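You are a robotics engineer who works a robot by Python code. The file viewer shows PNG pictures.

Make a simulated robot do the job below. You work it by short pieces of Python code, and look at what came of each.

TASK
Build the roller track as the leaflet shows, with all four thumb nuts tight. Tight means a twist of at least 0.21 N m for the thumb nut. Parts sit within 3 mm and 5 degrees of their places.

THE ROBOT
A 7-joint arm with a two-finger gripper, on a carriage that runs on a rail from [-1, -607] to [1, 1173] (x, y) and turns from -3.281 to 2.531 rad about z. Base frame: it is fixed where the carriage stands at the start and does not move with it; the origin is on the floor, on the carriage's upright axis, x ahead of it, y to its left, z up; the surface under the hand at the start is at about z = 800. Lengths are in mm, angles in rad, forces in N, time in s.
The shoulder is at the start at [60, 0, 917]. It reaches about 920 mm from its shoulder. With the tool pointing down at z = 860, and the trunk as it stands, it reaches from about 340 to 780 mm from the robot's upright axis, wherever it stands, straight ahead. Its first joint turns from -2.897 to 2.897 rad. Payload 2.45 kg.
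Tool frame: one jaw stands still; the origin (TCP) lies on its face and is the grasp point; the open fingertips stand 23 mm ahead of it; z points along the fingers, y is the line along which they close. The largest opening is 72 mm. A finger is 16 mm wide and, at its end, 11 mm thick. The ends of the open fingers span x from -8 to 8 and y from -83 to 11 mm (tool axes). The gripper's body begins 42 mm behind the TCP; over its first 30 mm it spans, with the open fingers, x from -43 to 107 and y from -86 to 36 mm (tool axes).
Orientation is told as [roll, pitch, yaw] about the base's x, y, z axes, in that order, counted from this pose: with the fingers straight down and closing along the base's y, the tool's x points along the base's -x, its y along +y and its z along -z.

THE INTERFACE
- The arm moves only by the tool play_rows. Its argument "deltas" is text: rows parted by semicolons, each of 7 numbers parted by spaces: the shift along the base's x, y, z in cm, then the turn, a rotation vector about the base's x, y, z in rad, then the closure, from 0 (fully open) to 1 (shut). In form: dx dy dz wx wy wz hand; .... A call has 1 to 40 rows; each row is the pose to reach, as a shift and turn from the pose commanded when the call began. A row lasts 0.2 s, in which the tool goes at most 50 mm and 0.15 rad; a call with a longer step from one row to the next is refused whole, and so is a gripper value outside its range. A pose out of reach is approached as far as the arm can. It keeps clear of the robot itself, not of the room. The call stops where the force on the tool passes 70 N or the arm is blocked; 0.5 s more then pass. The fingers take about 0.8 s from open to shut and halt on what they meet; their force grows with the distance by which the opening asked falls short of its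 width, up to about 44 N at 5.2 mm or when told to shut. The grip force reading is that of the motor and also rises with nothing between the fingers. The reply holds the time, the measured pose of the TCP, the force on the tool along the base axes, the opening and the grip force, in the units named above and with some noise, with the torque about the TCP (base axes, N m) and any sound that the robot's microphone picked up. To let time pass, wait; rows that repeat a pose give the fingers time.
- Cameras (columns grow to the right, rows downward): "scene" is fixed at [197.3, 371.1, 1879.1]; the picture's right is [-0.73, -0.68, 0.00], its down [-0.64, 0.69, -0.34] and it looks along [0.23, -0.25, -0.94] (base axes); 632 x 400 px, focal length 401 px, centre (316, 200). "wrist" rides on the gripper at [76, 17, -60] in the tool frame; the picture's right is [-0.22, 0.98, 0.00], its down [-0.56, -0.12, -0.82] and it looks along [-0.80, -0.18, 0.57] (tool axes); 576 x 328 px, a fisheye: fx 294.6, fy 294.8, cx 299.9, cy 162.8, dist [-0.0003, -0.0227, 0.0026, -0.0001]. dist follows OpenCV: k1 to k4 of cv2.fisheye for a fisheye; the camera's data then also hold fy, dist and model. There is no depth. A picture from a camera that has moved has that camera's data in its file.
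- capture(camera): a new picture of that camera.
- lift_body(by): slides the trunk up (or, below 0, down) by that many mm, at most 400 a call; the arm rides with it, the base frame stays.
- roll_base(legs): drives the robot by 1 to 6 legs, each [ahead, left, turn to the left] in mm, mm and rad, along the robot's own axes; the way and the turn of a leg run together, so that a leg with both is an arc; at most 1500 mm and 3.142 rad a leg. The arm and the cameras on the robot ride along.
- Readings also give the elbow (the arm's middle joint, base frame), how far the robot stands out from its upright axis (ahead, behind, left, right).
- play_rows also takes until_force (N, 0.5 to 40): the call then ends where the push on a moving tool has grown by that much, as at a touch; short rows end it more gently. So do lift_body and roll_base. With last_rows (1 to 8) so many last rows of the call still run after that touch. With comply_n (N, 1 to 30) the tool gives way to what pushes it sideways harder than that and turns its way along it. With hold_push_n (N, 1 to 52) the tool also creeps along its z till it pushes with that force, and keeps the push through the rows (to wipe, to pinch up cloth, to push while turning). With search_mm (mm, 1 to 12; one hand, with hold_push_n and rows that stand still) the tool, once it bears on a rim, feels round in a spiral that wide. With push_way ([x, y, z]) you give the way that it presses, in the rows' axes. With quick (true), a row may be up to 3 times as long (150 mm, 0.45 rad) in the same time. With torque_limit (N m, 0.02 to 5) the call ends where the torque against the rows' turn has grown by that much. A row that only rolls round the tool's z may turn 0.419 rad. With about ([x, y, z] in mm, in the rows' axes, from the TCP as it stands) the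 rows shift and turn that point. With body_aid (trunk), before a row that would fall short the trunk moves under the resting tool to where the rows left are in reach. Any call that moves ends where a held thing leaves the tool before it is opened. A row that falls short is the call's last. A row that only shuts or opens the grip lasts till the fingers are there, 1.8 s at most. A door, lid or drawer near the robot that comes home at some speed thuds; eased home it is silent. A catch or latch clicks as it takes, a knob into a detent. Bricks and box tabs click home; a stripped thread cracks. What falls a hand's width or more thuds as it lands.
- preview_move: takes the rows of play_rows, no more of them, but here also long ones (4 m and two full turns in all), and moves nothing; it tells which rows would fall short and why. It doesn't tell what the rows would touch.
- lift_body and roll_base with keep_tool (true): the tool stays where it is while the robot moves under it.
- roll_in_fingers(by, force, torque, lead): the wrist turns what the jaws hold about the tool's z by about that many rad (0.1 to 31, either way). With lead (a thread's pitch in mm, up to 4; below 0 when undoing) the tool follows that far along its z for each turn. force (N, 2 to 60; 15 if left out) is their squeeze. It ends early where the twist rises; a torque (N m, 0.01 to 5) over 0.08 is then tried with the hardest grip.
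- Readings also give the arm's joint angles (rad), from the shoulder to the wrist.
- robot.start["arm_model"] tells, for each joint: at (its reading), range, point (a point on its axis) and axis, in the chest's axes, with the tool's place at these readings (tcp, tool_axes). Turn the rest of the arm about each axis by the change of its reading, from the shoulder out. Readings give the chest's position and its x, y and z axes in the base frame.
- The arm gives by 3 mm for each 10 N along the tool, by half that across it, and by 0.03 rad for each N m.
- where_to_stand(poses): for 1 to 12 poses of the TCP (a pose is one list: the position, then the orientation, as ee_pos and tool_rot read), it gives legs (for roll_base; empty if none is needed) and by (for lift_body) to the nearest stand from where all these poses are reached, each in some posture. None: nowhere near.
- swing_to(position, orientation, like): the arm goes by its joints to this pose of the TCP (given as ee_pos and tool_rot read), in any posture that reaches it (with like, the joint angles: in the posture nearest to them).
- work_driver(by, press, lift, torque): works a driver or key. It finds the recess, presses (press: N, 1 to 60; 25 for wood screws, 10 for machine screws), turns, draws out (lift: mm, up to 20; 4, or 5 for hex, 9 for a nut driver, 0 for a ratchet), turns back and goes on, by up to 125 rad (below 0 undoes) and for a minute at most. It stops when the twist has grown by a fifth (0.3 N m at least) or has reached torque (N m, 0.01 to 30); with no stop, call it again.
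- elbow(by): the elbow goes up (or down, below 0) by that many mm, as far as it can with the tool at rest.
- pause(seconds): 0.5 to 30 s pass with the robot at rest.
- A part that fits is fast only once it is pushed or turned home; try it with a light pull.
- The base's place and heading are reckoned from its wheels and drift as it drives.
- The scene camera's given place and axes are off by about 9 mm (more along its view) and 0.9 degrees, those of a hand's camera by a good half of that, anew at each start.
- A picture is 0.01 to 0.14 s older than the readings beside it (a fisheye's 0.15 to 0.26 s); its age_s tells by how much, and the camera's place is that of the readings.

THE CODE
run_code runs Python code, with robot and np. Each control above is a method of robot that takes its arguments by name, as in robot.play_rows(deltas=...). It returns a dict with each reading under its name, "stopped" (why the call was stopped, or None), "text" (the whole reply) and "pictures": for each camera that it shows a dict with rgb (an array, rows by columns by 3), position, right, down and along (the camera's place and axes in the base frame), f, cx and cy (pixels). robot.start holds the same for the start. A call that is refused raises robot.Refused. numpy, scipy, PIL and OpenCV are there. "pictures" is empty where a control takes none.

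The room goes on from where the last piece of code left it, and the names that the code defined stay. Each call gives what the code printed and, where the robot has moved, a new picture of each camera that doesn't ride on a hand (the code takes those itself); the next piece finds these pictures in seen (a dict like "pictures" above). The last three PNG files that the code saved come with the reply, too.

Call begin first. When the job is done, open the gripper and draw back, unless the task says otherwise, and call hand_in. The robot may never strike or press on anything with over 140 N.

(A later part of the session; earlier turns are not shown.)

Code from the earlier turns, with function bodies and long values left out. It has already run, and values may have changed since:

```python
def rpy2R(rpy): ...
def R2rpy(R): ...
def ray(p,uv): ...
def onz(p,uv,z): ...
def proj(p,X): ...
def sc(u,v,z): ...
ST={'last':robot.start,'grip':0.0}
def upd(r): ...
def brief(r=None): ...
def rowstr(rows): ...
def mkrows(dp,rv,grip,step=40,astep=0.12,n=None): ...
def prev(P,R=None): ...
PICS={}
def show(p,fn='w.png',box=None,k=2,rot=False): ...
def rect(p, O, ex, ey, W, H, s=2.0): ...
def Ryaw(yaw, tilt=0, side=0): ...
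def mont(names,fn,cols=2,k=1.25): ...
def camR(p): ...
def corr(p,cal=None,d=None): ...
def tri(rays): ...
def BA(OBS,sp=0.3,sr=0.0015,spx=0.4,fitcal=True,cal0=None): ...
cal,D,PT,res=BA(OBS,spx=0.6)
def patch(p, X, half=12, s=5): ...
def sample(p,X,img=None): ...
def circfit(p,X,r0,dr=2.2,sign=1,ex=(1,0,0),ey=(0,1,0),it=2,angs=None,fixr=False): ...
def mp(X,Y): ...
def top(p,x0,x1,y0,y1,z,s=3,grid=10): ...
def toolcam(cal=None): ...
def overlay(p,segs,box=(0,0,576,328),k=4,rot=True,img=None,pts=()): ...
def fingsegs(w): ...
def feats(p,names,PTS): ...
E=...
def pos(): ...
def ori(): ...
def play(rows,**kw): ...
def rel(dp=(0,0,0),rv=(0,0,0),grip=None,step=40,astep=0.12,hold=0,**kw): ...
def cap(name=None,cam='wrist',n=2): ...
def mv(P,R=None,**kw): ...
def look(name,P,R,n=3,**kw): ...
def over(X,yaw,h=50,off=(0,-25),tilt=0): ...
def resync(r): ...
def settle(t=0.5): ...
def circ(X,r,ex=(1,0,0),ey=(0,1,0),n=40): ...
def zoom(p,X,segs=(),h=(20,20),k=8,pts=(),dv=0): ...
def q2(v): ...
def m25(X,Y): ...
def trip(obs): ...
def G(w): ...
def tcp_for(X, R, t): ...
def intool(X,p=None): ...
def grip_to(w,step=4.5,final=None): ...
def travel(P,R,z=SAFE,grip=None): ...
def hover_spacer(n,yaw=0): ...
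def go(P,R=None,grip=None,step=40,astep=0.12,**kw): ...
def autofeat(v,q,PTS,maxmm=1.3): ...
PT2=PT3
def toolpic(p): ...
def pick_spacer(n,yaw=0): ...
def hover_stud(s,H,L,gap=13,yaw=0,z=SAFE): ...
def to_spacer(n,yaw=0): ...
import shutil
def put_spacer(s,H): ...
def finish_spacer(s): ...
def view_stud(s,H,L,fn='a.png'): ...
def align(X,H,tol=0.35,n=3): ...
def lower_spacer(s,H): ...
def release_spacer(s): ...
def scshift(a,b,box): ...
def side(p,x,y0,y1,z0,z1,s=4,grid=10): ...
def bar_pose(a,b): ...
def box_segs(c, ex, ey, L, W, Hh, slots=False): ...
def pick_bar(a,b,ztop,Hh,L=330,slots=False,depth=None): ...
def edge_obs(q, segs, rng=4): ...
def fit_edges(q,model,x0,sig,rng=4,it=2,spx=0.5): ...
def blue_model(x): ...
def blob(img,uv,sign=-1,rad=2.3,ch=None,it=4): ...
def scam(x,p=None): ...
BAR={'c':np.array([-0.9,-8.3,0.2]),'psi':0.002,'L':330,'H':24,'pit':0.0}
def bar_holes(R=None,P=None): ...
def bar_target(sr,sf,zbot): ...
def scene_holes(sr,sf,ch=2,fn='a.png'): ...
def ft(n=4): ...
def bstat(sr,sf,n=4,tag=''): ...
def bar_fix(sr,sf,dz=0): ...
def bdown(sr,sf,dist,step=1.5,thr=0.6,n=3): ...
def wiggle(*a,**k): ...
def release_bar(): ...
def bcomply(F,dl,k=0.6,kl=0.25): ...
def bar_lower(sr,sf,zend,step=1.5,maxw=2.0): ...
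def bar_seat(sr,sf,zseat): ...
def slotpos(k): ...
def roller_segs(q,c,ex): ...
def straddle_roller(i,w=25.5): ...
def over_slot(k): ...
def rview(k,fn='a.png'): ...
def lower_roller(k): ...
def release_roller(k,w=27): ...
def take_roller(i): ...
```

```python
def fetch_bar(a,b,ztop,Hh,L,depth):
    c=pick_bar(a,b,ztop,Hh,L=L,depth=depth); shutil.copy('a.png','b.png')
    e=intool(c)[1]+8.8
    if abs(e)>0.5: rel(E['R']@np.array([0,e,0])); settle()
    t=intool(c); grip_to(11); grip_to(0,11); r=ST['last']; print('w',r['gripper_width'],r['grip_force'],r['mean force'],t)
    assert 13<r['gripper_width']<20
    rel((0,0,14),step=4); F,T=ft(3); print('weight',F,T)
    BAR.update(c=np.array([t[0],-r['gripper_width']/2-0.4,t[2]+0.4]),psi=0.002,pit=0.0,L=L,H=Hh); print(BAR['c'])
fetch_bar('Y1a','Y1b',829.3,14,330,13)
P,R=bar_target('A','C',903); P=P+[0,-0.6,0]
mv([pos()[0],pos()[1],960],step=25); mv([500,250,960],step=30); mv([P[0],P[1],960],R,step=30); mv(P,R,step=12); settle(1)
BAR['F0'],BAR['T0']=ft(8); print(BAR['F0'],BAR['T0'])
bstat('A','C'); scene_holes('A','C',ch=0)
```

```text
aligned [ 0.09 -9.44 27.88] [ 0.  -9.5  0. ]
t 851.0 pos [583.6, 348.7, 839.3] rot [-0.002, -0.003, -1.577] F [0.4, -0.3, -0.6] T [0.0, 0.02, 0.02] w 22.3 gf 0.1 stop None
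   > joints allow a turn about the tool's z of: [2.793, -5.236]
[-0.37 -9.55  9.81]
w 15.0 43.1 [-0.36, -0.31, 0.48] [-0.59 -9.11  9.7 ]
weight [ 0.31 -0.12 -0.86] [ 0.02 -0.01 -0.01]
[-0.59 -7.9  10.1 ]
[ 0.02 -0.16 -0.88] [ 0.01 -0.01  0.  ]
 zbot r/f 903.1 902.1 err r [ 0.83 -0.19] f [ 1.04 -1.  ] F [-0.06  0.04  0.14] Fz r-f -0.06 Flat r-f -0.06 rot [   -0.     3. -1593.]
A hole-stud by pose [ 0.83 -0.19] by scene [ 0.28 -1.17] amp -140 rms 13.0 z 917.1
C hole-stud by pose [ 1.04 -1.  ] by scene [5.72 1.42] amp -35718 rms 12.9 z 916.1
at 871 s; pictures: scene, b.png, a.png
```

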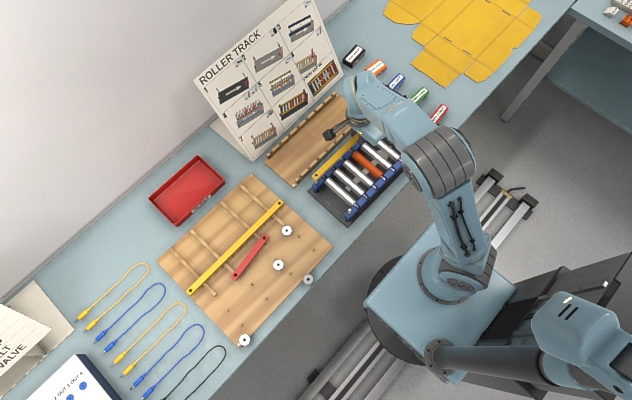

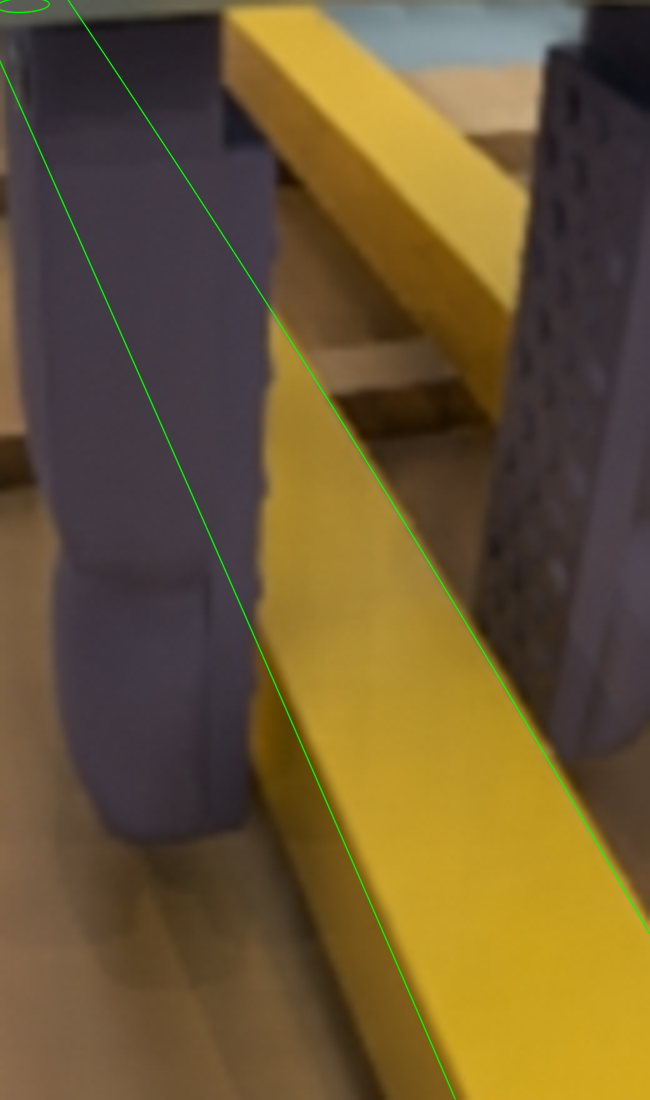

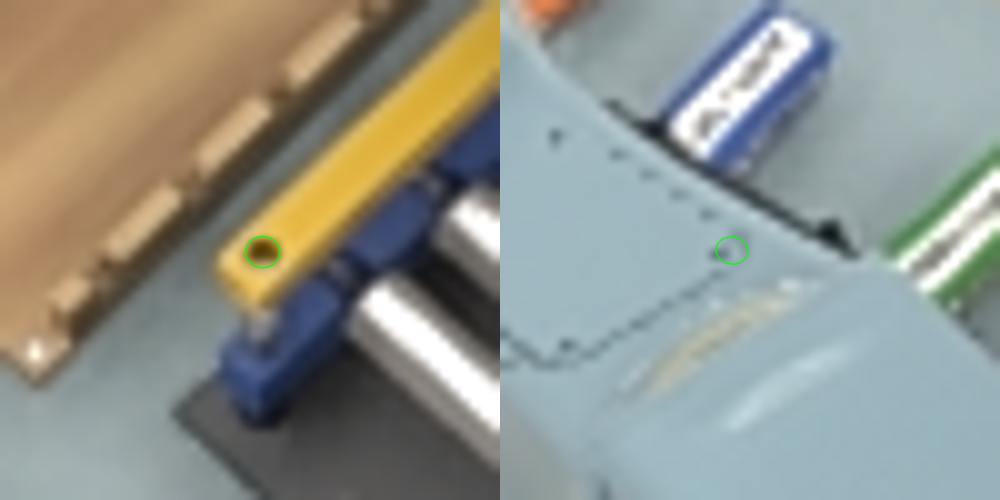

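```python
rel((-0.6,0.5,-2)); bstat('A','C'); scene_holes('A','C',ch=0)
ok=bar_lower('A','C',863); print(ok)
```

```text
zbot r/f 901.3 900.4 err r [-0.44  0.45] f [ 0.06 -0.37] F [0.01 0.15 0.08] Fz r-f -0.07 Flat r-f 0.00 rot [   -0.     3. -1593.]
A hole-stud by pose [-0.44  0.45] by scene [-0.28 -0.09] amp -124 rms 9.6 z 915.3
C hole-stud by pose [ 0.06 -0.37] by scene [4.76 2.07] amp -38160 rms 12.9 z 914.4
 zbot r/f 900.0 899.1 err r [-0.81  0.41] f [-0.48 -0.41] F [-0.16  0.07  0.12] Fz r-f -0.06 Flat r-f 0.07 rot [   -0.     3. -1593.]
 zbot r/f 898.6 897.6 err r [-0.84  0.4 ] f [-0.45 -0.41] F [-0.02  0.11  0.11] Fz r-f -0.05 Flat r-f -0.06 rot [    0.     3. -1593.]
 zbot r/f 897.1 896.2 err r [-0.92  0.48] f [-0.49 -0.34] F [-0.13  0.07  0.14] Fz r-f -0.18 Flat r-f -0.12 rot [   -0.     3. -1593.]
 zbot r/f 895.7 894.7 err r [-0.9   0.56] f [-0.43 -0.26] F [-0.21  0.21 -0.05] Fz r-f -0.12 Flat r-f 0.09 rot [   -0.     3. -1593.]
 zbot r/f 894.4 893.5 err r [-0.87  0.46] f [-0.47 -0.36] F [0.1  0.34 0.4 ] Fz r-f -0.05 Flat r-f 0.01 rot [   -0.     3. -1593.]
 zbot r/f 892.8 891.9 err r [-0.87  0.26] f [-0.37 -0.56] F [-0.    0.39  0.24] Fz r-f -0.16 Flat r-f 0.03 rot [   -0.     3. -1593.]
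 zbot r/f 891.4 890.4 err r [-0.68  0.29] f [-0.29 -0.52] F [-0.07  0.09  0.13] Fz r-f -0.12 Flat r-f -0.02 rot [   -1.     3. -1593.]
 zbot r/f 889.9 888.8 err r [-0.94  0.32] f [-0.48 -0.5 ] F [0.09 0.22 0.1 ] Fz r-f 0.00 Flat r-f 0.13 rot [   -0.     3. -1593.]
 zbot r/f 888.3 887.4 err r [-0.37  0.05] f [-0.11 -0.76] F [-0.12  0.04  0.07] Fz r-f -0.10 Flat r-f -0.06 rot [   -0.     3. -1593.]
 zbot r/f 886.9 886.2 err r [-0.15  0.3 ] f [ 0.19 -0.52] F [-0.14  0.16  0.15] Fz r-f -0.02 Flat r-f 0.11 rot [   -0.     2. -1593.]
 zbot r/f 885.3 884.3 err r [-0.61  0.16] f [-0.23 -0.66] F [0.22 0.01 0.18] Fz r-f -0.20 Flat r-f -0.24 rot [   -0.     3. -1593.]
 zbot r/f 883.6 882.8 err r [-0.58  0.47] f [-0.41 -0.34] F [0.09 0.14 0.06] Fz r-f -0.10 Flat r-f -0.08 rot [    0.     2. -1594.]
 zbot r/f 882.2 881.4 err r [-0.75  0.55] f [-0.37 -0.26] F [0.01 0.24 0.19] Fz r-f -0.04 Flat r-f -0.20 rot [   -0.     2. -1593.]
 zbot r/f 880.5 879.4 err r [-0.61  0.36] f [-0.21 -0.46] F [ 0.01 -0.02  0.16] Fz r-f -0.10 Flat r-f -0.02 rot [   -1.     3. -1593.]
 zbot r/f 879.2 878.1 err r [-0.54  0.47] f [-0.25 -0.34] F [-0.    0.21  0.1 ] Fz r-f -0.17 Flat r-f -0.08 rot [   -1.     3. -1593.]
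 zbot r/f 877.7 876.7 err r [-0.23  0.21] f [-0.43 -0.59] F [ 0.42 -0.02  0.34] Fz r-f -0.05 Flat r-f -0.42 rot [   -1.     3. -1595.]
 zbot r/f 876.2 875.4 err r [-0.46  0.35] f [-0.48 -0.46] F [0.32 0.14 0.3 ] Fz r-f 0.06 Flat r-f -0.20 rot [   -1.     2. -1594.]
 zbot r/f 874.8 874.0 err r [-0.31  0.45] f [-0.67 -0.35] F [0.49 0.25 0.27] Fz r-f 0.09 Flat r-f -0.56 rot [   -1.     2. -1595.]
 zbot r/f 873.6 872.5 err r [-0.52  0.49] f [ 0.28 -0.33] F [ 0.14 -0.08 -0.06] Fz r-f -0.18 Flat r-f -0.40 rot [    0.     3. -1592.]
 zbot r/f 872.1 870.9 err r [-0.53  0.37] f [ 0.17 -0.45] F [ 0.17  0.07 -0.03] Fz r-f -0.14 Flat r-f -0.08 rot [   -0.     4. -1592.]
 zbot r/f 870.3 869.4 err r [-0.82  0.33] f [-0.11 -0.5 ] F [0.07 0.23 0.28] Fz r-f -0.02 Flat r-f 0.05 rot [   -1.     3. -1592.]
 zbot r/f 869.1 867.5 err r [-0.88  0.37] f [ 0.04 -0.45] F [0.2  0.31 0.74] Fz r-f 0.35 Flat r-f 0.07 rot [    0.     5. -1591.]
 zbot r/f 868.6 864.9 err r [-0.58  0.6 ] f [-0.54 -0.19] F [0.25 0.06 1.51] Fz r-f 1.24 Flat r-f 0.05 rot [    1.    11. -1594.]
w0.6 zbot r/f 866.2 866.4 err r [-0.11  0.7 ] f [-0.78 -0.09] F [ 0.33 -0.    0.13] Fz r-f -0.08 Flat r-f -0.18 rot [    0.    -1. -1596.]
 zbot r/f 864.8 865.0 err r [-0.2   0.62] f [-0.67 -0.17] F [-0.01  0.07 -0.17] Fz r-f -0.18 Flat r-f -0.14 rot [    1.    -0. -1595.]
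 zbot r/f 863.2 863.6 err r [-0.14  0.53] f [-0.82 -0.26] F [ 0.15  0.2  -0.1 ] Fz r-f -0.06 Flat r-f -0.04 rot [    1.    -1. -1596.]
 zbot r/f 861.9 861.8 err r [-0.15  0.53] f [-0.67 -0.27] F [0.03 0.03 0.11] Fz r-f -0.02 Flat r-f -0.12 rot [    0.     0. -1596.]
True
at 930 s; pictures: scene, a.png
```

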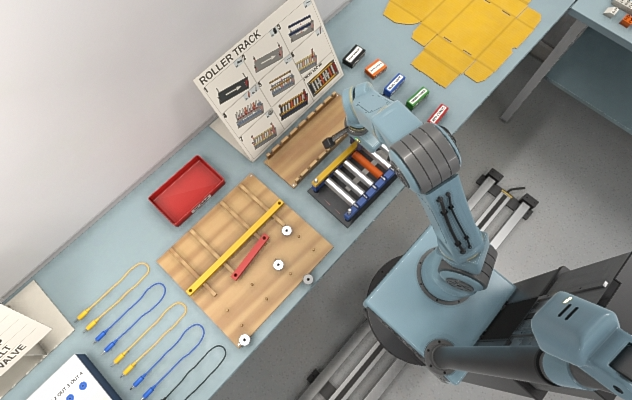

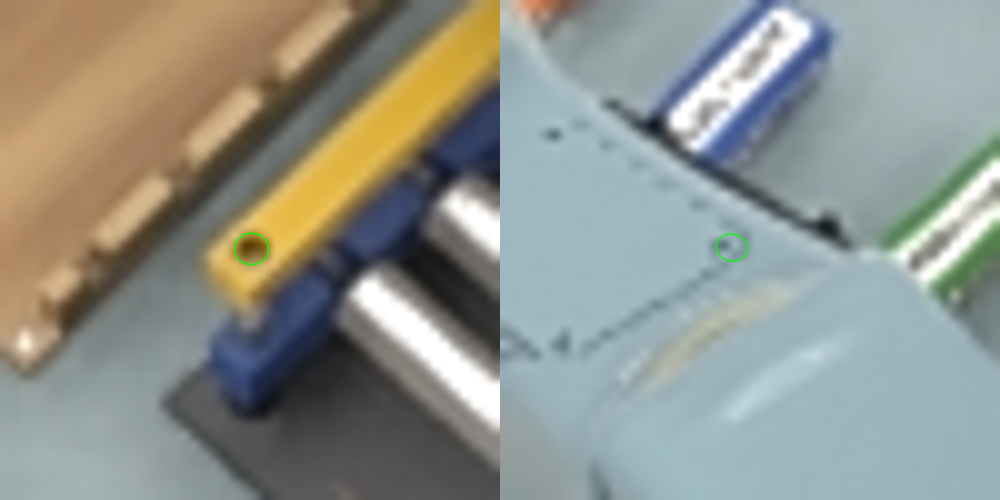

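```python
bar_seat('A','C',854.3); p=cap(); show(p,'c.png',rot=True,k=1.5); release_bar()
fetch_bar('Y2a','Y2b',829.2,14,330,13)
P,R=bar_target('B','D',903); P=P+[-0.4,-0.3,0]
mv([pos()[0],pos()[1],960],step=25); mv([480,250,960],step=30); mv([P[0]+20,P[1]+100,960],R,step=30); mv([P[0],P[1],960],R,step=30); mv(P,R,step=12); settle(1)
BAR['F0'],BAR['T0']=ft(8); print(BAR['F0'],BAR['T0'])
bstat('B','D'); scene_holes('B','D',ch=0)
```

```text
None False
 zbot r/f 858.3 858.3 err r [-0.2   0.66] f [-0.79 -0.13] F [-0.09  0.24  0.1 ] Fz r-f -0.02 Flat r-f -0.08 rot [    0.    -0. -1596.]
 zbot r/f 857.2 857.3 err r [-0.35  0.59] f [-0.96 -0.2 ] F [-0.02  0.15 -0.1 ] Fz r-f -0.06 Flat r-f 0.09 rot [    0.    -0. -1596.]
 zbot r/f 855.9 855.9 err r [-0.65  0.66] f [-1.19 -0.14] F [0.26 0.17 0.12] Fz r-f -0.05 Flat r-f 0.07 rot [    1.    -0. -1596.]
 zbot r/f 854.8 854.9 err r [-0.78  0.7 ] f [-1.33 -0.09] F [-0.13  0.06 -0.02] Fz r-f -0.06 Flat r-f 0.05 rot [    1.    -0. -1596.]
 zbot r/f 853.5 854.2 err r [-0.4   0.62] f [-1.14 -0.17] F [-0.52  0.02  3.15] Fz r-f 1.27 Flat r-f 0.33 rot [    0.    -2. -1596.]
aligned [-0.29 -9.27 27.8 ] [ 0.  -9.5  0. ]
t 950.6 pos [543.5, 348.4, 838.8] rot [-0.002, 0.002, -1.572] F [0.0, -0.7, -0.3] T [0.01, -0.02, 0.0] w 22.2 gf 0.1 stop None
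   > joints allow a turn about the tool's z of: [2.793, -5.411]
[-0.35 -9.73 10.  ]
w 14.9 43.1 [-0.41, 0.18, 0.02] [-0.1  -8.95 10.34]
weight [ 0.14 -0.06 -0.8 ] [-0.01 -0.02 -0.01]
[-0.1  -7.85 10.74]
[ 0.05 -0.12 -0.62] [ 0.01 -0.01 -0.  ]
 zbot r/f 902.5 903.8 err r [-0.76  0.36] f [-1.26  0.06] F [ 0.09  0.02 -0.1 ] Fz r-f -0.13 Flat r-f 0.08 rot [    2.    -4. -1596.]
B hole-stud by pose [-0.76  0.36] by scene [ 0.24 -0.14] amp -174 rms 5.3 z 916.5
D hole-stud by pose [-1.26  0.06] by scene [-3.79 -5.16] amp -1 rms 0.4 z 917.8
at 971 s; pictures: scene, c.png, b.png, a.png
```

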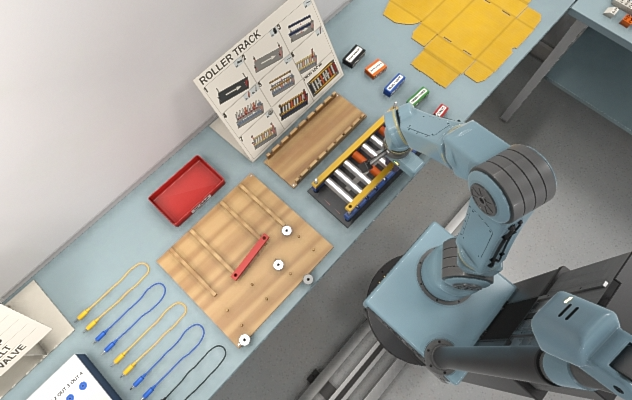

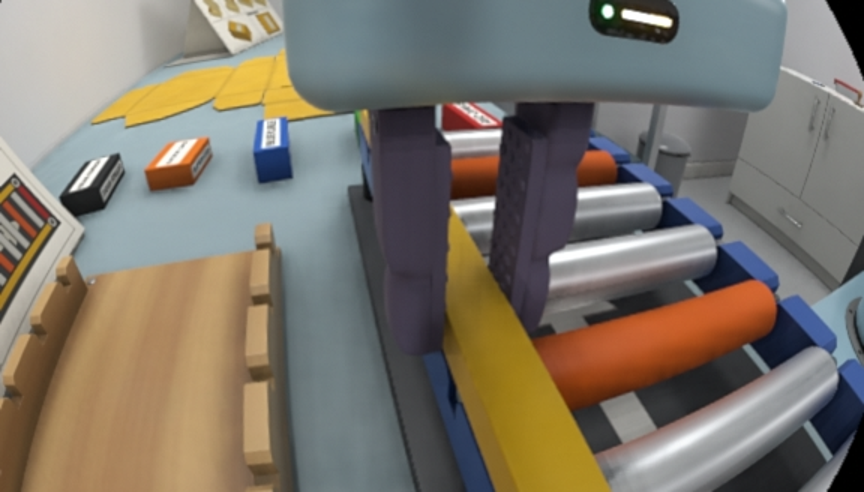

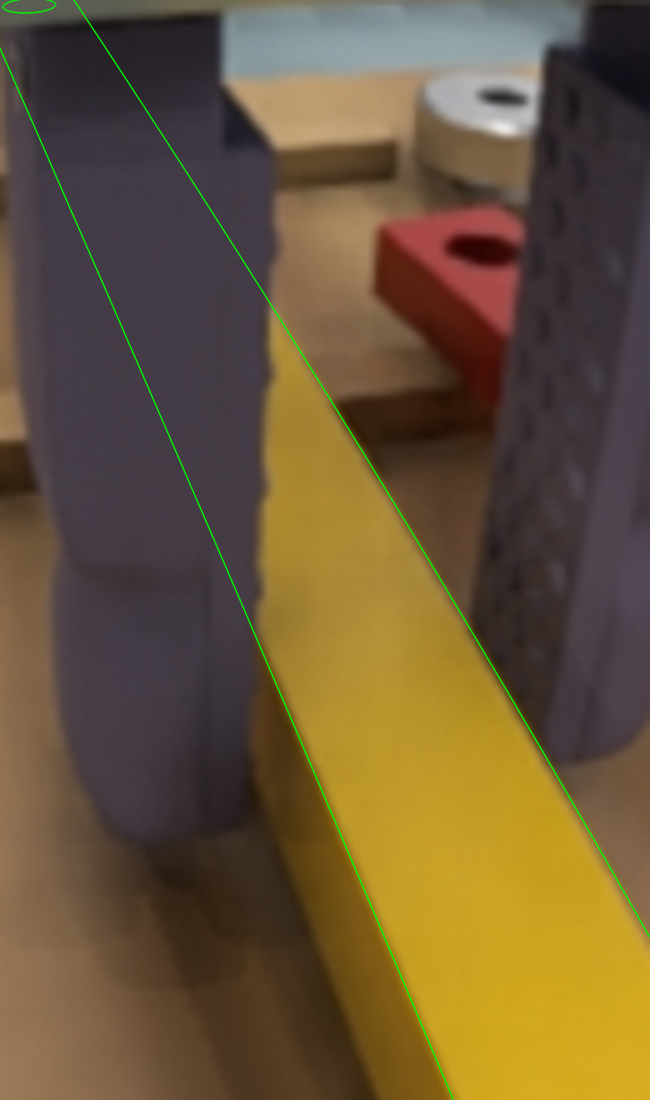

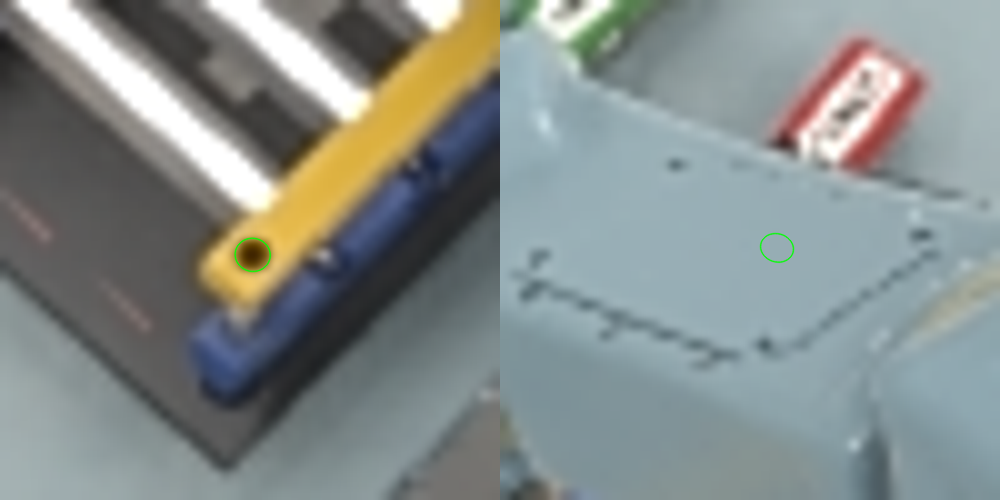

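```python
rel((0,-0.3,-2)); bstat('B','D')
ok=bar_lower('B','D',863); print(ok)
if ok:
    bar_seat('B','D',854.3); p=cap(); show(p,'c.png',rot=True,k=1.5); release_bar()
```

```text
zbot r/f 900.6 901.9 err r [-0.5   0.22] f [-1.16 -0.08] F [ 0.01  0.11 -0.19] Fz r-f 0.08 Flat r-f -0.06 rot [    3.    -4. -1597.]
 zbot r/f 899.0 899.9 err r [-0.37 -0.12] f [-1.01 -0.42] F [ 0.27  0.18 -0.19] Fz r-f 0.12 Flat r-f 0.06 rot [    3.    -3. -1597.]
 zbot r/f 897.5 898.7 err r [-0.33 -0.03] f [-0.97 -0.33] F [-0.2   0.1  -0.06] Fz r-f -0.19 Flat r-f -0.10 rot [    3.    -4. -1597.]
 zbot r/f 895.4 896.3 err r [-0.26  0.26] f [-0.81 -0.04] F [ 0.1   0.19 -0.18] Fz r-f -0.09 Flat r-f 0.04 rot [    2.    -3. -1596.]
 zbot r/f 893.9 895.2 err r [-0.28  0.24] f [-0.79 -0.06] F [-0.06  0.13 -0.22] Fz r-f -0.02 Flat r-f -0.12 rot [    3.    -4. -1596.]
 zbot r/f 892.5 893.7 err r [-0.24 -0.06] f [-0.78 -0.36] F [-0.01 -0.04 -0.14] Fz r-f -0.05 Flat r-f 0.02 rot [    2.    -3. -1596.]
 zbot r/f 891.0 892.1 err r [-0.23 -0.29] f [-0.82 -0.59] F [-0.1   0.06  0.07] Fz r-f -0.10 Flat r-f 0.02 rot [    3.    -3. -1597.]
 zbot r/f 889.6 890.8 err r [-0.31 -0.15] f [-0.8  -0.45] F [-0.12  0.07 -0.24] Fz r-f -0.09 Flat r-f -0.04 rot [    3.    -3. -1596.]
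 zbot r/f 888.0 889.2 err r [-0.27 -0.43] f [-0.89 -0.74] F [-0.15  0.03 -0.12] Fz r-f -0.03 Flat r-f -0.12 rot [    3.    -4. -1597.]
 zbot r/f 886.1 887.3 err r [-0.03 -0.58] f [-0.5  -0.88] F [ 0.14  0.3  -0.31] Fz r-f -0.13 Flat r-f -0.02 rot [    2.    -3. -1596.]
 zbot r/f 884.8 885.7 err r [-0.26 -0.75] f [-0.81 -1.06] F [ 0.1   0.28 -0.03] Fz r-f -0.03 Flat r-f 0.04 rot [    3.    -3. -1596.]
 zbot r/f 883.2 884.4 err r [-0.44 -1.01] f [-0.91 -1.31] F [-0.09  0.05 -0.3 ] Fz r-f -0.14 Flat r-f 0.10 rot [    2.    -4. -1596.]
 zbot r/f 882.0 883.1 err r [-0.39 -0.97] f [-1.15 -1.27] F [-0.06  0.21 -0.14] Fz r-f -0.09 Flat r-f -0.02 rot [    3.    -3. -1597.]
 zbot r/f 880.5 881.6 err r [-0.67 -0.87] f [-1.31 -1.17] F [-0.06  0.08 -0.26] Fz r-f 0.01 Flat r-f 0.02 rot [    3.    -4. -1597.]
 zbot r/f 879.2 880.2 err r [-0.91 -0.68] f [-1.49 -0.98] F [-0.08  0.19 -0.18] Fz r-f -0.08 Flat r-f 0.06 rot [    3.    -3. -1597.]
 zbot r/f 877.5 878.7 err r [-0.76 -0.43] f [-1.45 -0.73] F [-0.13  0.06 -0.24] Fz r-f -0.07 Flat r-f -0.06 rot [    3.    -4. -1597.]
 zbot r/f 875.6 876.7 err r [-0.62 -0.5 ] f [-1.2  -0.81] F [-0.21  0.05 -0.  ] Fz r-f -0.04 Flat r-f -0.04 rot [    3.    -3. -1597.]
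 zbot r/f 874.2 875.2 err r [-0.29 -0.69] f [-0.71 -1.  ] F [-0.03  0.3   0.2 ] Fz r-f -0.09 Flat r-f 0.02 rot [    2.    -3. -1596.]
 zbot r/f 872.9 874.0 err r [-0.39 -1.09] f [-0.81 -1.39] F [-0.01  0.11 -0.3 ] Fz r-f -0.05 Flat r-f -0.04 rot [    3.    -3. -1596.]
 zbot r/f 871.4 872.5 err r [-0.19 -1.51] f [-0.9  -1.81] F [-0.02  0.31 -0.17] Fz r-f -0.09 Flat r-f 0.00 rot [    3.    -3. -1597.]
 zbot r/f 870.0 871.0 err r [-0.14 -1.35] f [-0.65 -1.66] F [-0.32  0.03 -0.3 ] Fz r-f -0.06 Flat r-f 0.02 rot [    3.    -3. -1596.]
 zbot r/f 868.3 869.6 err r [-0.16 -1.21] f [-1.  -1.5] F [ 0.14  0.15 -0.15] Fz r-f -0.07 Flat r-f -0.12 rot [    3.    -4. -1597.]
 zbot r/f 866.8 867.9 err r [-0.13 -1.03] f [-0.74 -1.33] F [-0.15 -0.   -0.11] Fz r-f -0.11 Flat r-f -0.04 rot [    3.    -3. -1597.]
 zbot r/f 865.2 866.5 err r [-0.35 -1.21] f [-0.92 -1.51] F [0.04 0.09 0.18] Fz r-f 0.02 Flat r-f 0.02 rot [    3.    -4. -1597.]
 zbot r/f 864.3 865.3 err r [-0.45 -1.16] f [-0.8  -1.47] F [-0.16  0.28  0.06] Fz r-f -0.07 Flat r-f 0.06 rot [    2.    -3. -1596.]
 zbot r/f 862.6 863.8 err r [-0.39 -0.98] f [-0.95 -1.29] F [-0.02  0.02 -0.01] Fz r-f -0.06 Flat r-f -0.06 rot [    3.    -4. -1596.]
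 zbot r/f 861.1 862.1 err r [-0.6  -0.71] f [-0.96 -1.02] F [-0.24  0.35 -0.12] Fz r-f 0.12 Flat r-f -0.00 rot [    3.    -3. -1596.]
True
None False
 zbot r/f 857.3 858.5 err r [-0.55 -0.92] f [-0.97 -1.23] F [ 0.02 -0.03 -0.08] Fz r-f -0.09 Flat r-f 0.06 rot [    3.    -4. -1596.]
 zbot r/f 856.3 857.5 err r [-0.37 -0.84] f [-0.98 -1.15] F [ 0.08  0.16 -0.42] Fz r-f -0.15 Flat r-f 0.10 rot [    3.    -4. -1597.]
 zbot r/f 855.7 856.9 err r [-0.31 -0.8 ] f [-0.93 -1.1 ] F [-0.06 -0.09 -0.14] Fz r-f 0.06 Flat r-f 0.04 rot [    3.    -4. -1597.]
 zbot r/f 854.4 855.5 err r [-0.25 -0.74] f [-0.74 -1.04] F [-0.07  0.13 -0.17] Fz r-f -0.06 Flat r-f -0.04 rot [    2.    -3. -1596.]
 zbot r/f 853.5 854.5 err r [-0.17 -0.72] f [-0.67 -1.02] F [-0.38  0.05  3.93] Fz r-f -1.04 Flat r-f -0.44 rot [    2.    -3. -1596.]
at 1041 s; pictures: scene, c.png
```

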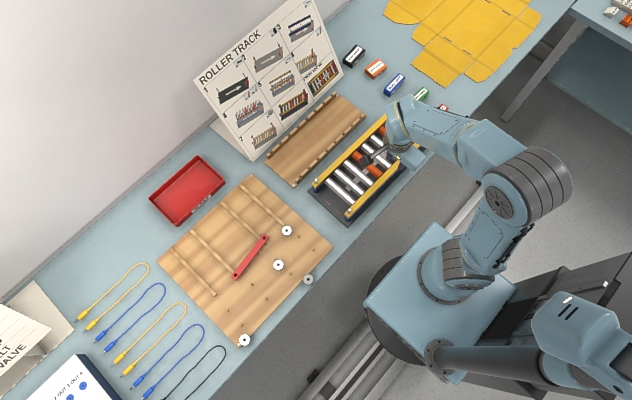

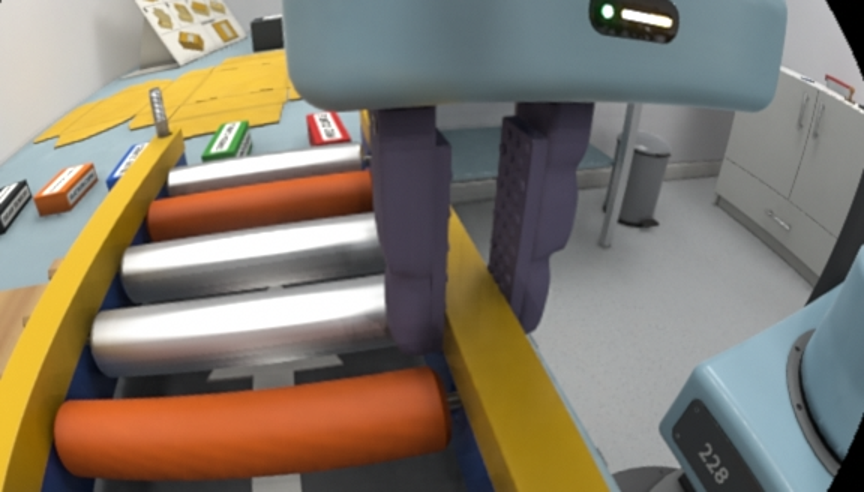

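```python
c,yaw=bar_pose('Ra','Rb'); c[2]=825.1; R=Ryaw(yaw); print(c,yaw,np.linalg.norm(PT2['Ra']-PT2['Rb']))
travel(tcp_for(c,R,(0,-11,45)),R,z=960,grip=G(27)); settle()
mv(tcp_for(c,R,(0,-11,32)),R); settle(); align(c,np.array([0,-11,0]),0.4,2)
p=cap('hR',n=3); q=toolpic(p); ex=E['R'].T@(PT2['Rb']-PT2['Ra'])*[1,1,0]; ex/=np.linalg.norm(ex)
show(overlay(q,box_segs(intool(c),ex,np.cross([0,0,1],ex),124,18,10),(180,0,350,240),4),'a.png',k=1)
show(top(q2('c1'),465,510,265,420,825.1,8),'b.png',k=1)
```

```text
[485.76 342.82 825.1 ] -1.4398243389137262 124.10195851695309
aligned [  0.13 -10.68  32.13] [  0 -11   0]
at 1047 s; pictures: scene, a.png, b.png
```

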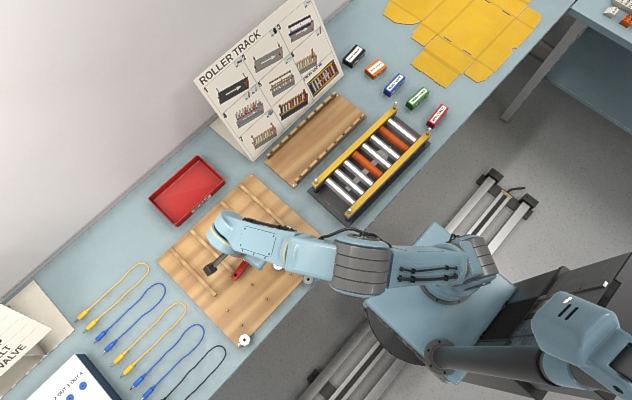

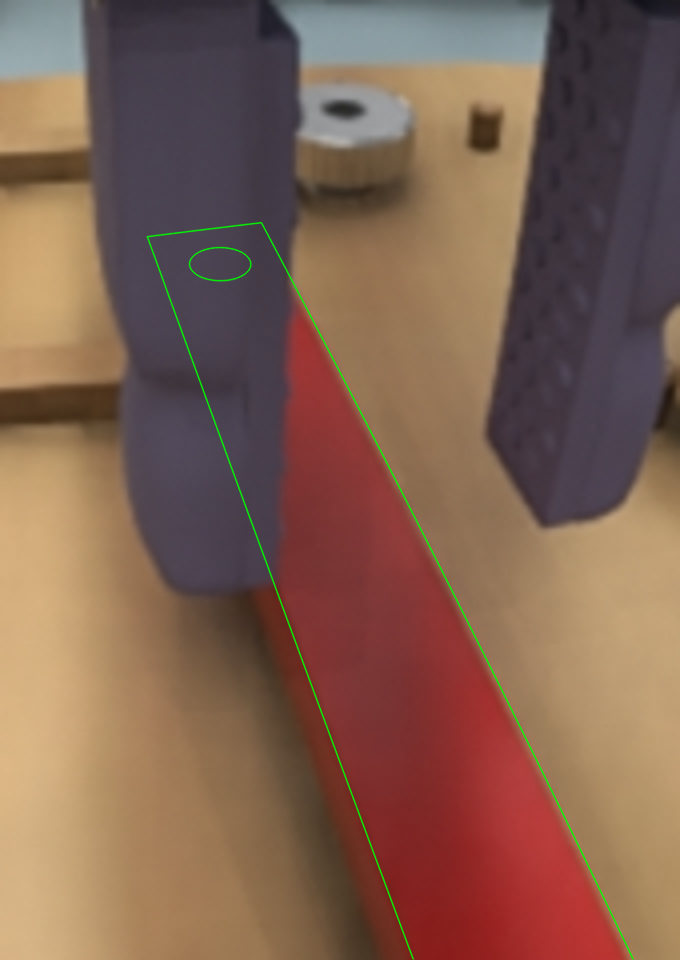

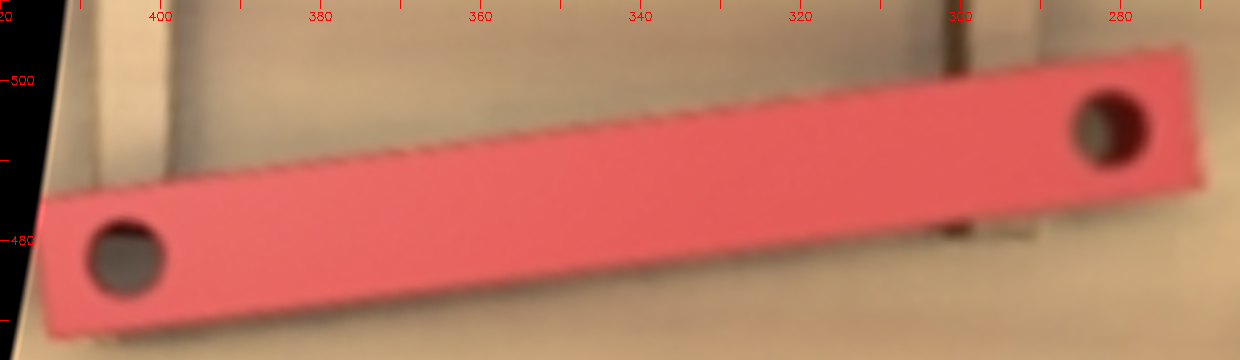

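```python
r=go(tcp_for(c,R,(0,-10.3,11)),R,step=6,until_force=3); assert not r['stopped']; settle(); print(intool(c))
e=intool(c)[1]+9.7
if abs(e)>0.5: rel(E['R']@np.array([0,e,0])); settle()
t=intool(c); grip_to(13,3.5); grip_to(0,13); r=ST['last']; print('w',r['gripper_width'],r['grip_force'],r['mean force'],t)
rel((0,0,14),step=4); F,T=ft(3); print('weight',F,T)
BAR.update(c=np.array([t[0],-r['gripper_width']/2-0.3,t[2]+0.4]),psi=0.001,pit=0.0,L=124,H=10); print(BAR['c'])
p=cap('gR',n=3); q=toolpic(p)
show(overlay(q,box_segs(BAR['c'],[1,0,0],[0,1,0],124,18,10),(150,0,350,240),4),'b.png',k=1)
P,R=bar_target('D','C',903); P=P+[0,-0.5,0]; print(P,R2rpy(R))
mv([pos()[0],pos()[1],965],step=25); mv([470,150,965],Ryaw(-0.7),step=35); mv([P[0],P[1],965],R,step=35); mv(P,R,step=12); settle(1)
BAR['F0'],BAR['T0']=ft(8); print(BAR['F0'],BAR['T0'])
bstat('D','C'); bar_fix('D','C'); bstat('D','C')
p=cap(n=3); show(p,'a.png',rot=True)
```

```text
[-0.45 -9.9  10.81]
w 16.8 44.3 [-0.05, 0.02, 0.0] [-0.45 -9.9  10.81]
weight [-0.02  0.03 -0.27] [-0.    0.03 -0.01]
[-0.45 -8.7  11.21]
[ 417.66 -241.57  924.21] [ 0.    0.   -0.03]
[-0.01  0.02 -0.33] [ 0.  0. -0.]
 zbot r/f 904.0 903.6 err r [-0.91 -0.81] f [-0.54 -1.13] F [-0.04  0.13  0.11] Fz r-f -0.04 Flat r-f 0.06 rot [  3.   3. -28.]
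 zbot r/f 903.9 903.5 err r [ 0.04 -0.16] f [ 0.41 -0.44] F [0.   0.02 0.4 ] Fz r-f -0.08 Flat r-f 0.06 rot [  4.   4. -28.]
at 1071 s; pictures: scene, b.png, a.png
```

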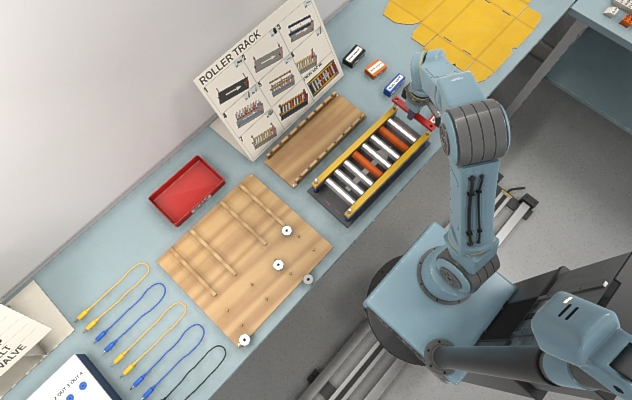

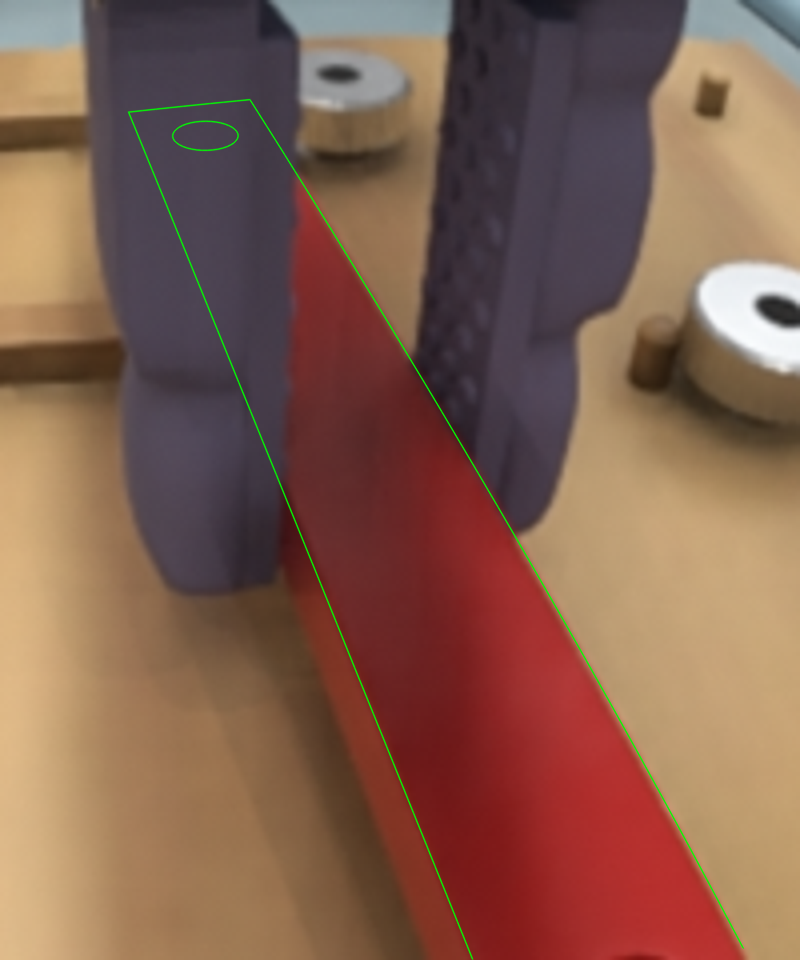

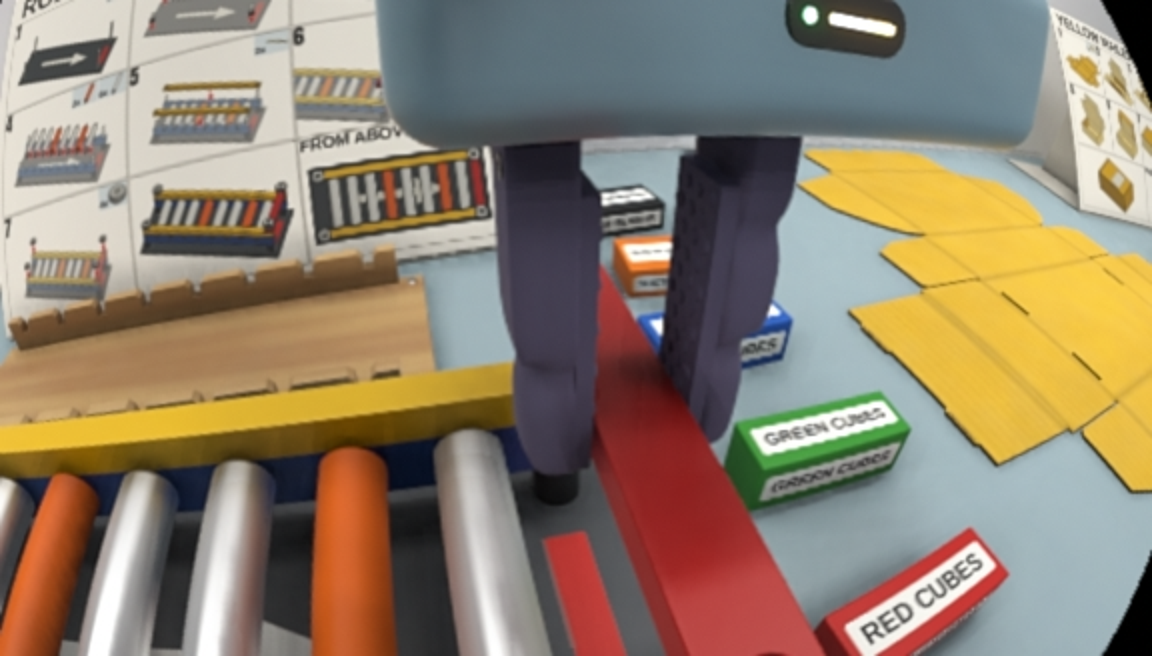

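```python
rel((0,0,-3.5)); bstat('D','C'); scene_holes('D','C',ch=0)
```

```text
zbot r/f 900.7 900.4 err r [ 0.07 -0.05] f [ 0.44 -0.3 ] F [-0.05 -0.27  0.2 ] Fz r-f 0.16 Flat r-f -0.14 rot [  3.   3. -28.]
D hole-stud by pose [ 0.07 -0.05] by scene [-0.34 -0.1 ] amp -103 rms 6.2 z 910.7
C hole-stud by pose [ 0.44 -0.3 ] by scene [-0.2  -1.65] amp -81 rms 19.2 z 910.4
at 1073 s; pictures: scene, a.png
```

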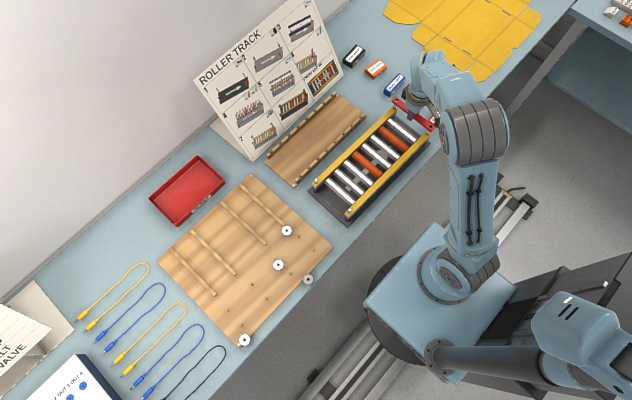

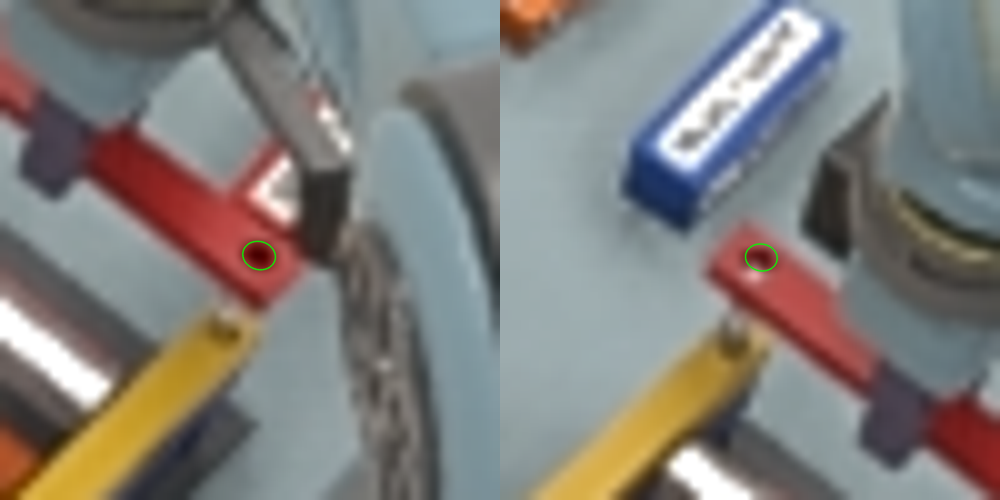

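```python
def red_lower(zend,step=1.0):
    d=np.zeros(3)
    while True:
        a,b=bar_holes(); zb=(a[2]+b[2])/2-BAR['H']
        if zb<zend: return True
        rel(d+[0,0,-step]); F,dz,dl=bstat('D','C',3)
        d=np.clip(F*0.3,-0.5,0.5)*(np.abs(F)>0.6)*[1,1,0]
        if F[2]>1.1:
            for r_ in (0.6,1.0,1.4):
                wiggle(r_,r_,n=10+int(r_*3)); F,dz,dl=bstat('D','C',3,tag='w%.1f'%r_)
                if F[2]<0.8: break
            else: return False
            d=np.clip(F*0.3,-0.5,0.5)*(np.abs(F)>0.6)*[1,1,0]
ok=red_lower(873); print(ok)
```

```text
zbot r/f 899.4 899.1 err r [-0.02 -0.17] f [ 0.35 -0.5 ] F [0.04 0.   0.09] Fz r-f -0.00 Flat r-f -0.10 rot [  3.   3. -28.]
 zbot r/f 898.5 898.2 err r [-0.17 -0.06] f [ 0.19 -0.44] F [ 0.15 -0.08  0.23] Fz r-f 0.04 Flat r-f 0.11 rot [  3.   3. -29.]
 zbot r/f 897.5 897.1 err r [0.42 0.03] f [ 0.79 -0.34] F [ 0.31 -0.04  0.14] Fz r-f 0.16 Flat r-f -0.48 rot [  3.   3. -29.]
 zbot r/f 896.5 895.9 err r [ 0.41 -0.1 ] f [ 0.78 -0.37] F [-0.12 -1.25  0.66] Fz r-f 0.25 Flat r-f 0.38 rot [  3.   5. -28.]
 zbot r/f 895.3 894.9 err r [ 0.29 -0.34] f [ 0.66 -0.48] F [ 0.08 -0.75  0.32] Fz r-f -0.27 Flat r-f 0.92 rot [  3.   4. -27.]
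 zbot r/f 894.3 893.8 err r [ 0.44 -0.61] f [ 0.81 -0.95] F [-0.07 -0.25 -0.17] Fz r-f 0.05 Flat r-f 0.49 rot [  2.   4. -28.]
 zbot r/f 893.4 893.0 err r [ 0.38 -0.53] f [ 0.76 -0.49] F [-0.07 -0.46  0.06] Fz r-f 0.05 Flat r-f 0.44 rot [  4.   4. -25.]
 zbot r/f 892.3 891.9 err r [ 0.23 -0.29] f [ 0.6  -0.51] F [ 0.11 -0.58  0.18] Fz r-f -0.17 Flat r-f 0.44 rot [  3.   4. -27.]
 zbot r/f 891.2 890.7 err r [ 0.35 -0.16] f [ 0.72 -0.44] F [ 0.14 -0.29 -0.  ] Fz r-f -0.27 Flat r-f 0.28 rot [  4.   3. -28.]
 zbot r/f 889.9 889.5 err r [ 0.24 -0.16] f [ 0.61 -0.4 ] F [-0.14  0.18  0.11] Fz r-f -0.27 Flat r-f 0.11 rot [  4.   4. -27.]
 zbot r/f 889.4 888.9 err r [ 0.3  -0.09] f [ 0.66 -0.44] F [ 0.28 -0.13  0.16] Fz r-f -0.10 Flat r-f 0.17 rot [  4.   4. -28.]
 zbot r/f 888.3 887.8 err r [-0.03 -0.28] f [ 0.34 -0.55] F [0.14 0.02 0.21] Fz r-f 0.06 Flat r-f -0.15 rot [  4.   4. -28.]
 zbot r/f 887.3 886.8 err r [ 0.01 -0.32] f [ 0.38 -0.66] F [-0.08  0.03 -0.1 ] Fz r-f 0.21 Flat r-f -0.05 rot [  3.   4. -28.]
 zbot r/f 886.3 885.8 err r [ 0.21 -0.15] f [ 0.58 -0.43] F [-0.28 -0.21 -0.1 ] Fz r-f 0.16 Flat r-f 0.06 rot [  4.   4. -28.]
 zbot r/f 885.2 884.8 err r [ 0.08 -0.04] f [ 0.45 -0.31] F [ 0.07 -0.01 -0.14] Fz r-f -0.06 Flat r-f -0.15 rot [  4.   3. -28.]
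 zbot r/f 884.3 883.8 err r [ 0.03 -0.15] f [ 0.39 -0.5 ] F [ 0.06  0.14 -0.1 ] Fz r-f -0.06 Flat r-f -0.10 rot [  4.   4. -28.]
 zbot r/f 883.3 882.8 err r [ 0.05 -0.13] f [ 0.41 -0.44] F [0.02 0.06 0.38] Fz r-f 0.16 Flat r-f -0.32 rot [  4.   4. -28.]
 zbot r/f 882.2 881.7 err r [ 0.03 -0.26] f [ 0.39 -0.64] F [-0.08 -0.01  0.01] Fz r-f -0.16 Flat r-f 0.33 rot [  4.   4. -29.]
 zbot r/f 881.2 880.7 err r [-0.1  -0.29] f [ 0.26 -0.59] F [ 0.03 -0.02  0.04] Fz r-f 0.06 Flat r-f 0.17 rot [  4.   4. -28.]
 zbot r/f 880.1 879.6 err r [ 0.04 -0.26] f [ 0.41 -0.52] F [0.03 0.12 0.03] Fz r-f 0.06 Flat r-f 0.28 rot [  4.   4. -28.]
 zbot r/f 879.2 878.8 err r [ 0.17 -0.16] f [ 0.54 -0.42] F [-0.06  0.08 -0.28] Fz r-f 0.17 Flat r-f 0.01 rot [  4.   4. -28.]
 zbot r/f 878.7 877.8 err r [ 0.07 -0.1 ] f [ 0.44 -0.39] F [-0.11 -0.14  2.18] Fz r-f 2.25 Flat r-f 0.38 rot [  4.   7. -28.]
w0.6 zbot r/f 878.5 877.9 err r [-0.23 -0.37] f [ 0.14 -0.58] F [ 0.25 -0.65 -0.23] Fz r-f 0.15 Flat r-f 0.60 rot [  5.   5. -27.]
 zbot r/f 877.3 876.9 err r [-0.01 -0.39] f [ 0.36 -0.61] F [-0.09 -0.15  0.15] Fz r-f 0.05 Flat r-f 0.11 rot [  4.   3. -27.]
 zbot r/f 876.3 875.9 err r [ 0.07 -0.08] f [ 0.44 -0.29] F [-0.1  -0.1   0.11] Fz r-f 0.22 Flat r-f 0.38 rot [  5.   3. -27.]
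 zbot r/f 875.2 874.9 err r [ 0.3  -0.48] f [ 0.67 -0.75] F [-0.07 -0.13  0.15] Fz r-f -0.11 Flat r-f 0.11 rot [  4.   3. -28.]
 zbot r/f 874.1 873.7 err r [ 0.31 -0.7 ] f [ 0.68 -0.92] F [0.05 0.04 0.01] Fz r-f -0.16 Flat r-f -0.37 rot [  5.   3. -27.]
 zbot r/f 873.1 872.8 err r [ 0.26 -0.45] f [ 0.63 -0.69] F [ 0.21  0.04 -0.22] Fz r-f -0.00 Flat r-f 0.01 rot [  4.   3. -28.]
True
at 1131 s; pictures: scene
```

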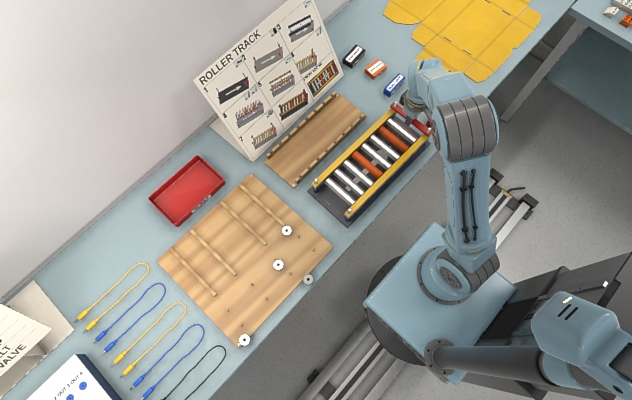

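```python
bar_seat('D','C',868.2); release_bar()
mv([pos()[0],pos()[1],965]); mv([470,200,960],Ryaw(0))
def nview(name,n,yaw,t,tilt=0):
    R=Ryaw(yaw,tilt); X=PT2.get(n,PT[n]); look(name,tcp_for(X,R,t),R); return zoom(corr(PICS[name]),X-[0,0,6],(),(45,35),7)
rel(grip=G(60),hold=2)
ims=[nview('n1a','N1',0,(-20,-30,38))]
ims.append(nview('n2a','N2',0,(-20,-30,38)))
ims.append(nview('n3a','N3',0,(-20,-30,46)))
ims.append(nview('n3b','N3',-1.57,(-20,-30,46)))
ims.append(nview('n4a','N4',-1.57,(-20,-30,38)))
ims.append(nview('n4b','N4',0,(-20,-30,38)))
show(np.vstack([np.hstack(ims[i:i+2]) for i in (0,2,4)]),'a.png',k=1)
show(PICS['leaf4'],'b.png',box=(300,20,420,130),k=7,rot=True)
```

```text
zbot r/f 871.7 871.3 err r [ 0.26 -0.11] f [ 0.63 -0.32] F [0.11 0.15 0.09] Fz r-f 0.11 Flat r-f 0.06 rot [  5.   3. -27.]
 zbot r/f 870.5 870.1 err r [ 0.18 -0.15] f [ 0.55 -0.4 ] F [ 0.12 -0.12  0.18] Fz r-f -0.16 Flat r-f 0.01 rot [  4.   3. -28.]
 zbot r/f 869.5 869.1 err r [ 0.28 -0.21] f [ 0.65 -0.49] F [-0.05  0.1  -0.21] Fz r-f -0.26 Flat r-f 0.22 rot [  5.   4. -28.]
 zbot r/f 868.4 868.1 err r [ 0.47 -0.19] f [ 0.84 -0.42] F [-0.21  0.04  0.51] Fz r-f -0.27 Flat r-f 0.06 rot [  5.   3. -27.]
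 zbot r/f 867.7 867.9 err r [ 0.35 -0.35] f [ 0.72 -0.77] F [-0.6   0.01  2.87] Fz r-f -1.65 Flat r-f 0.22 rot [  1.  -2. -29.]
at 1163 s; pictures: scene, a.png, b.png
```

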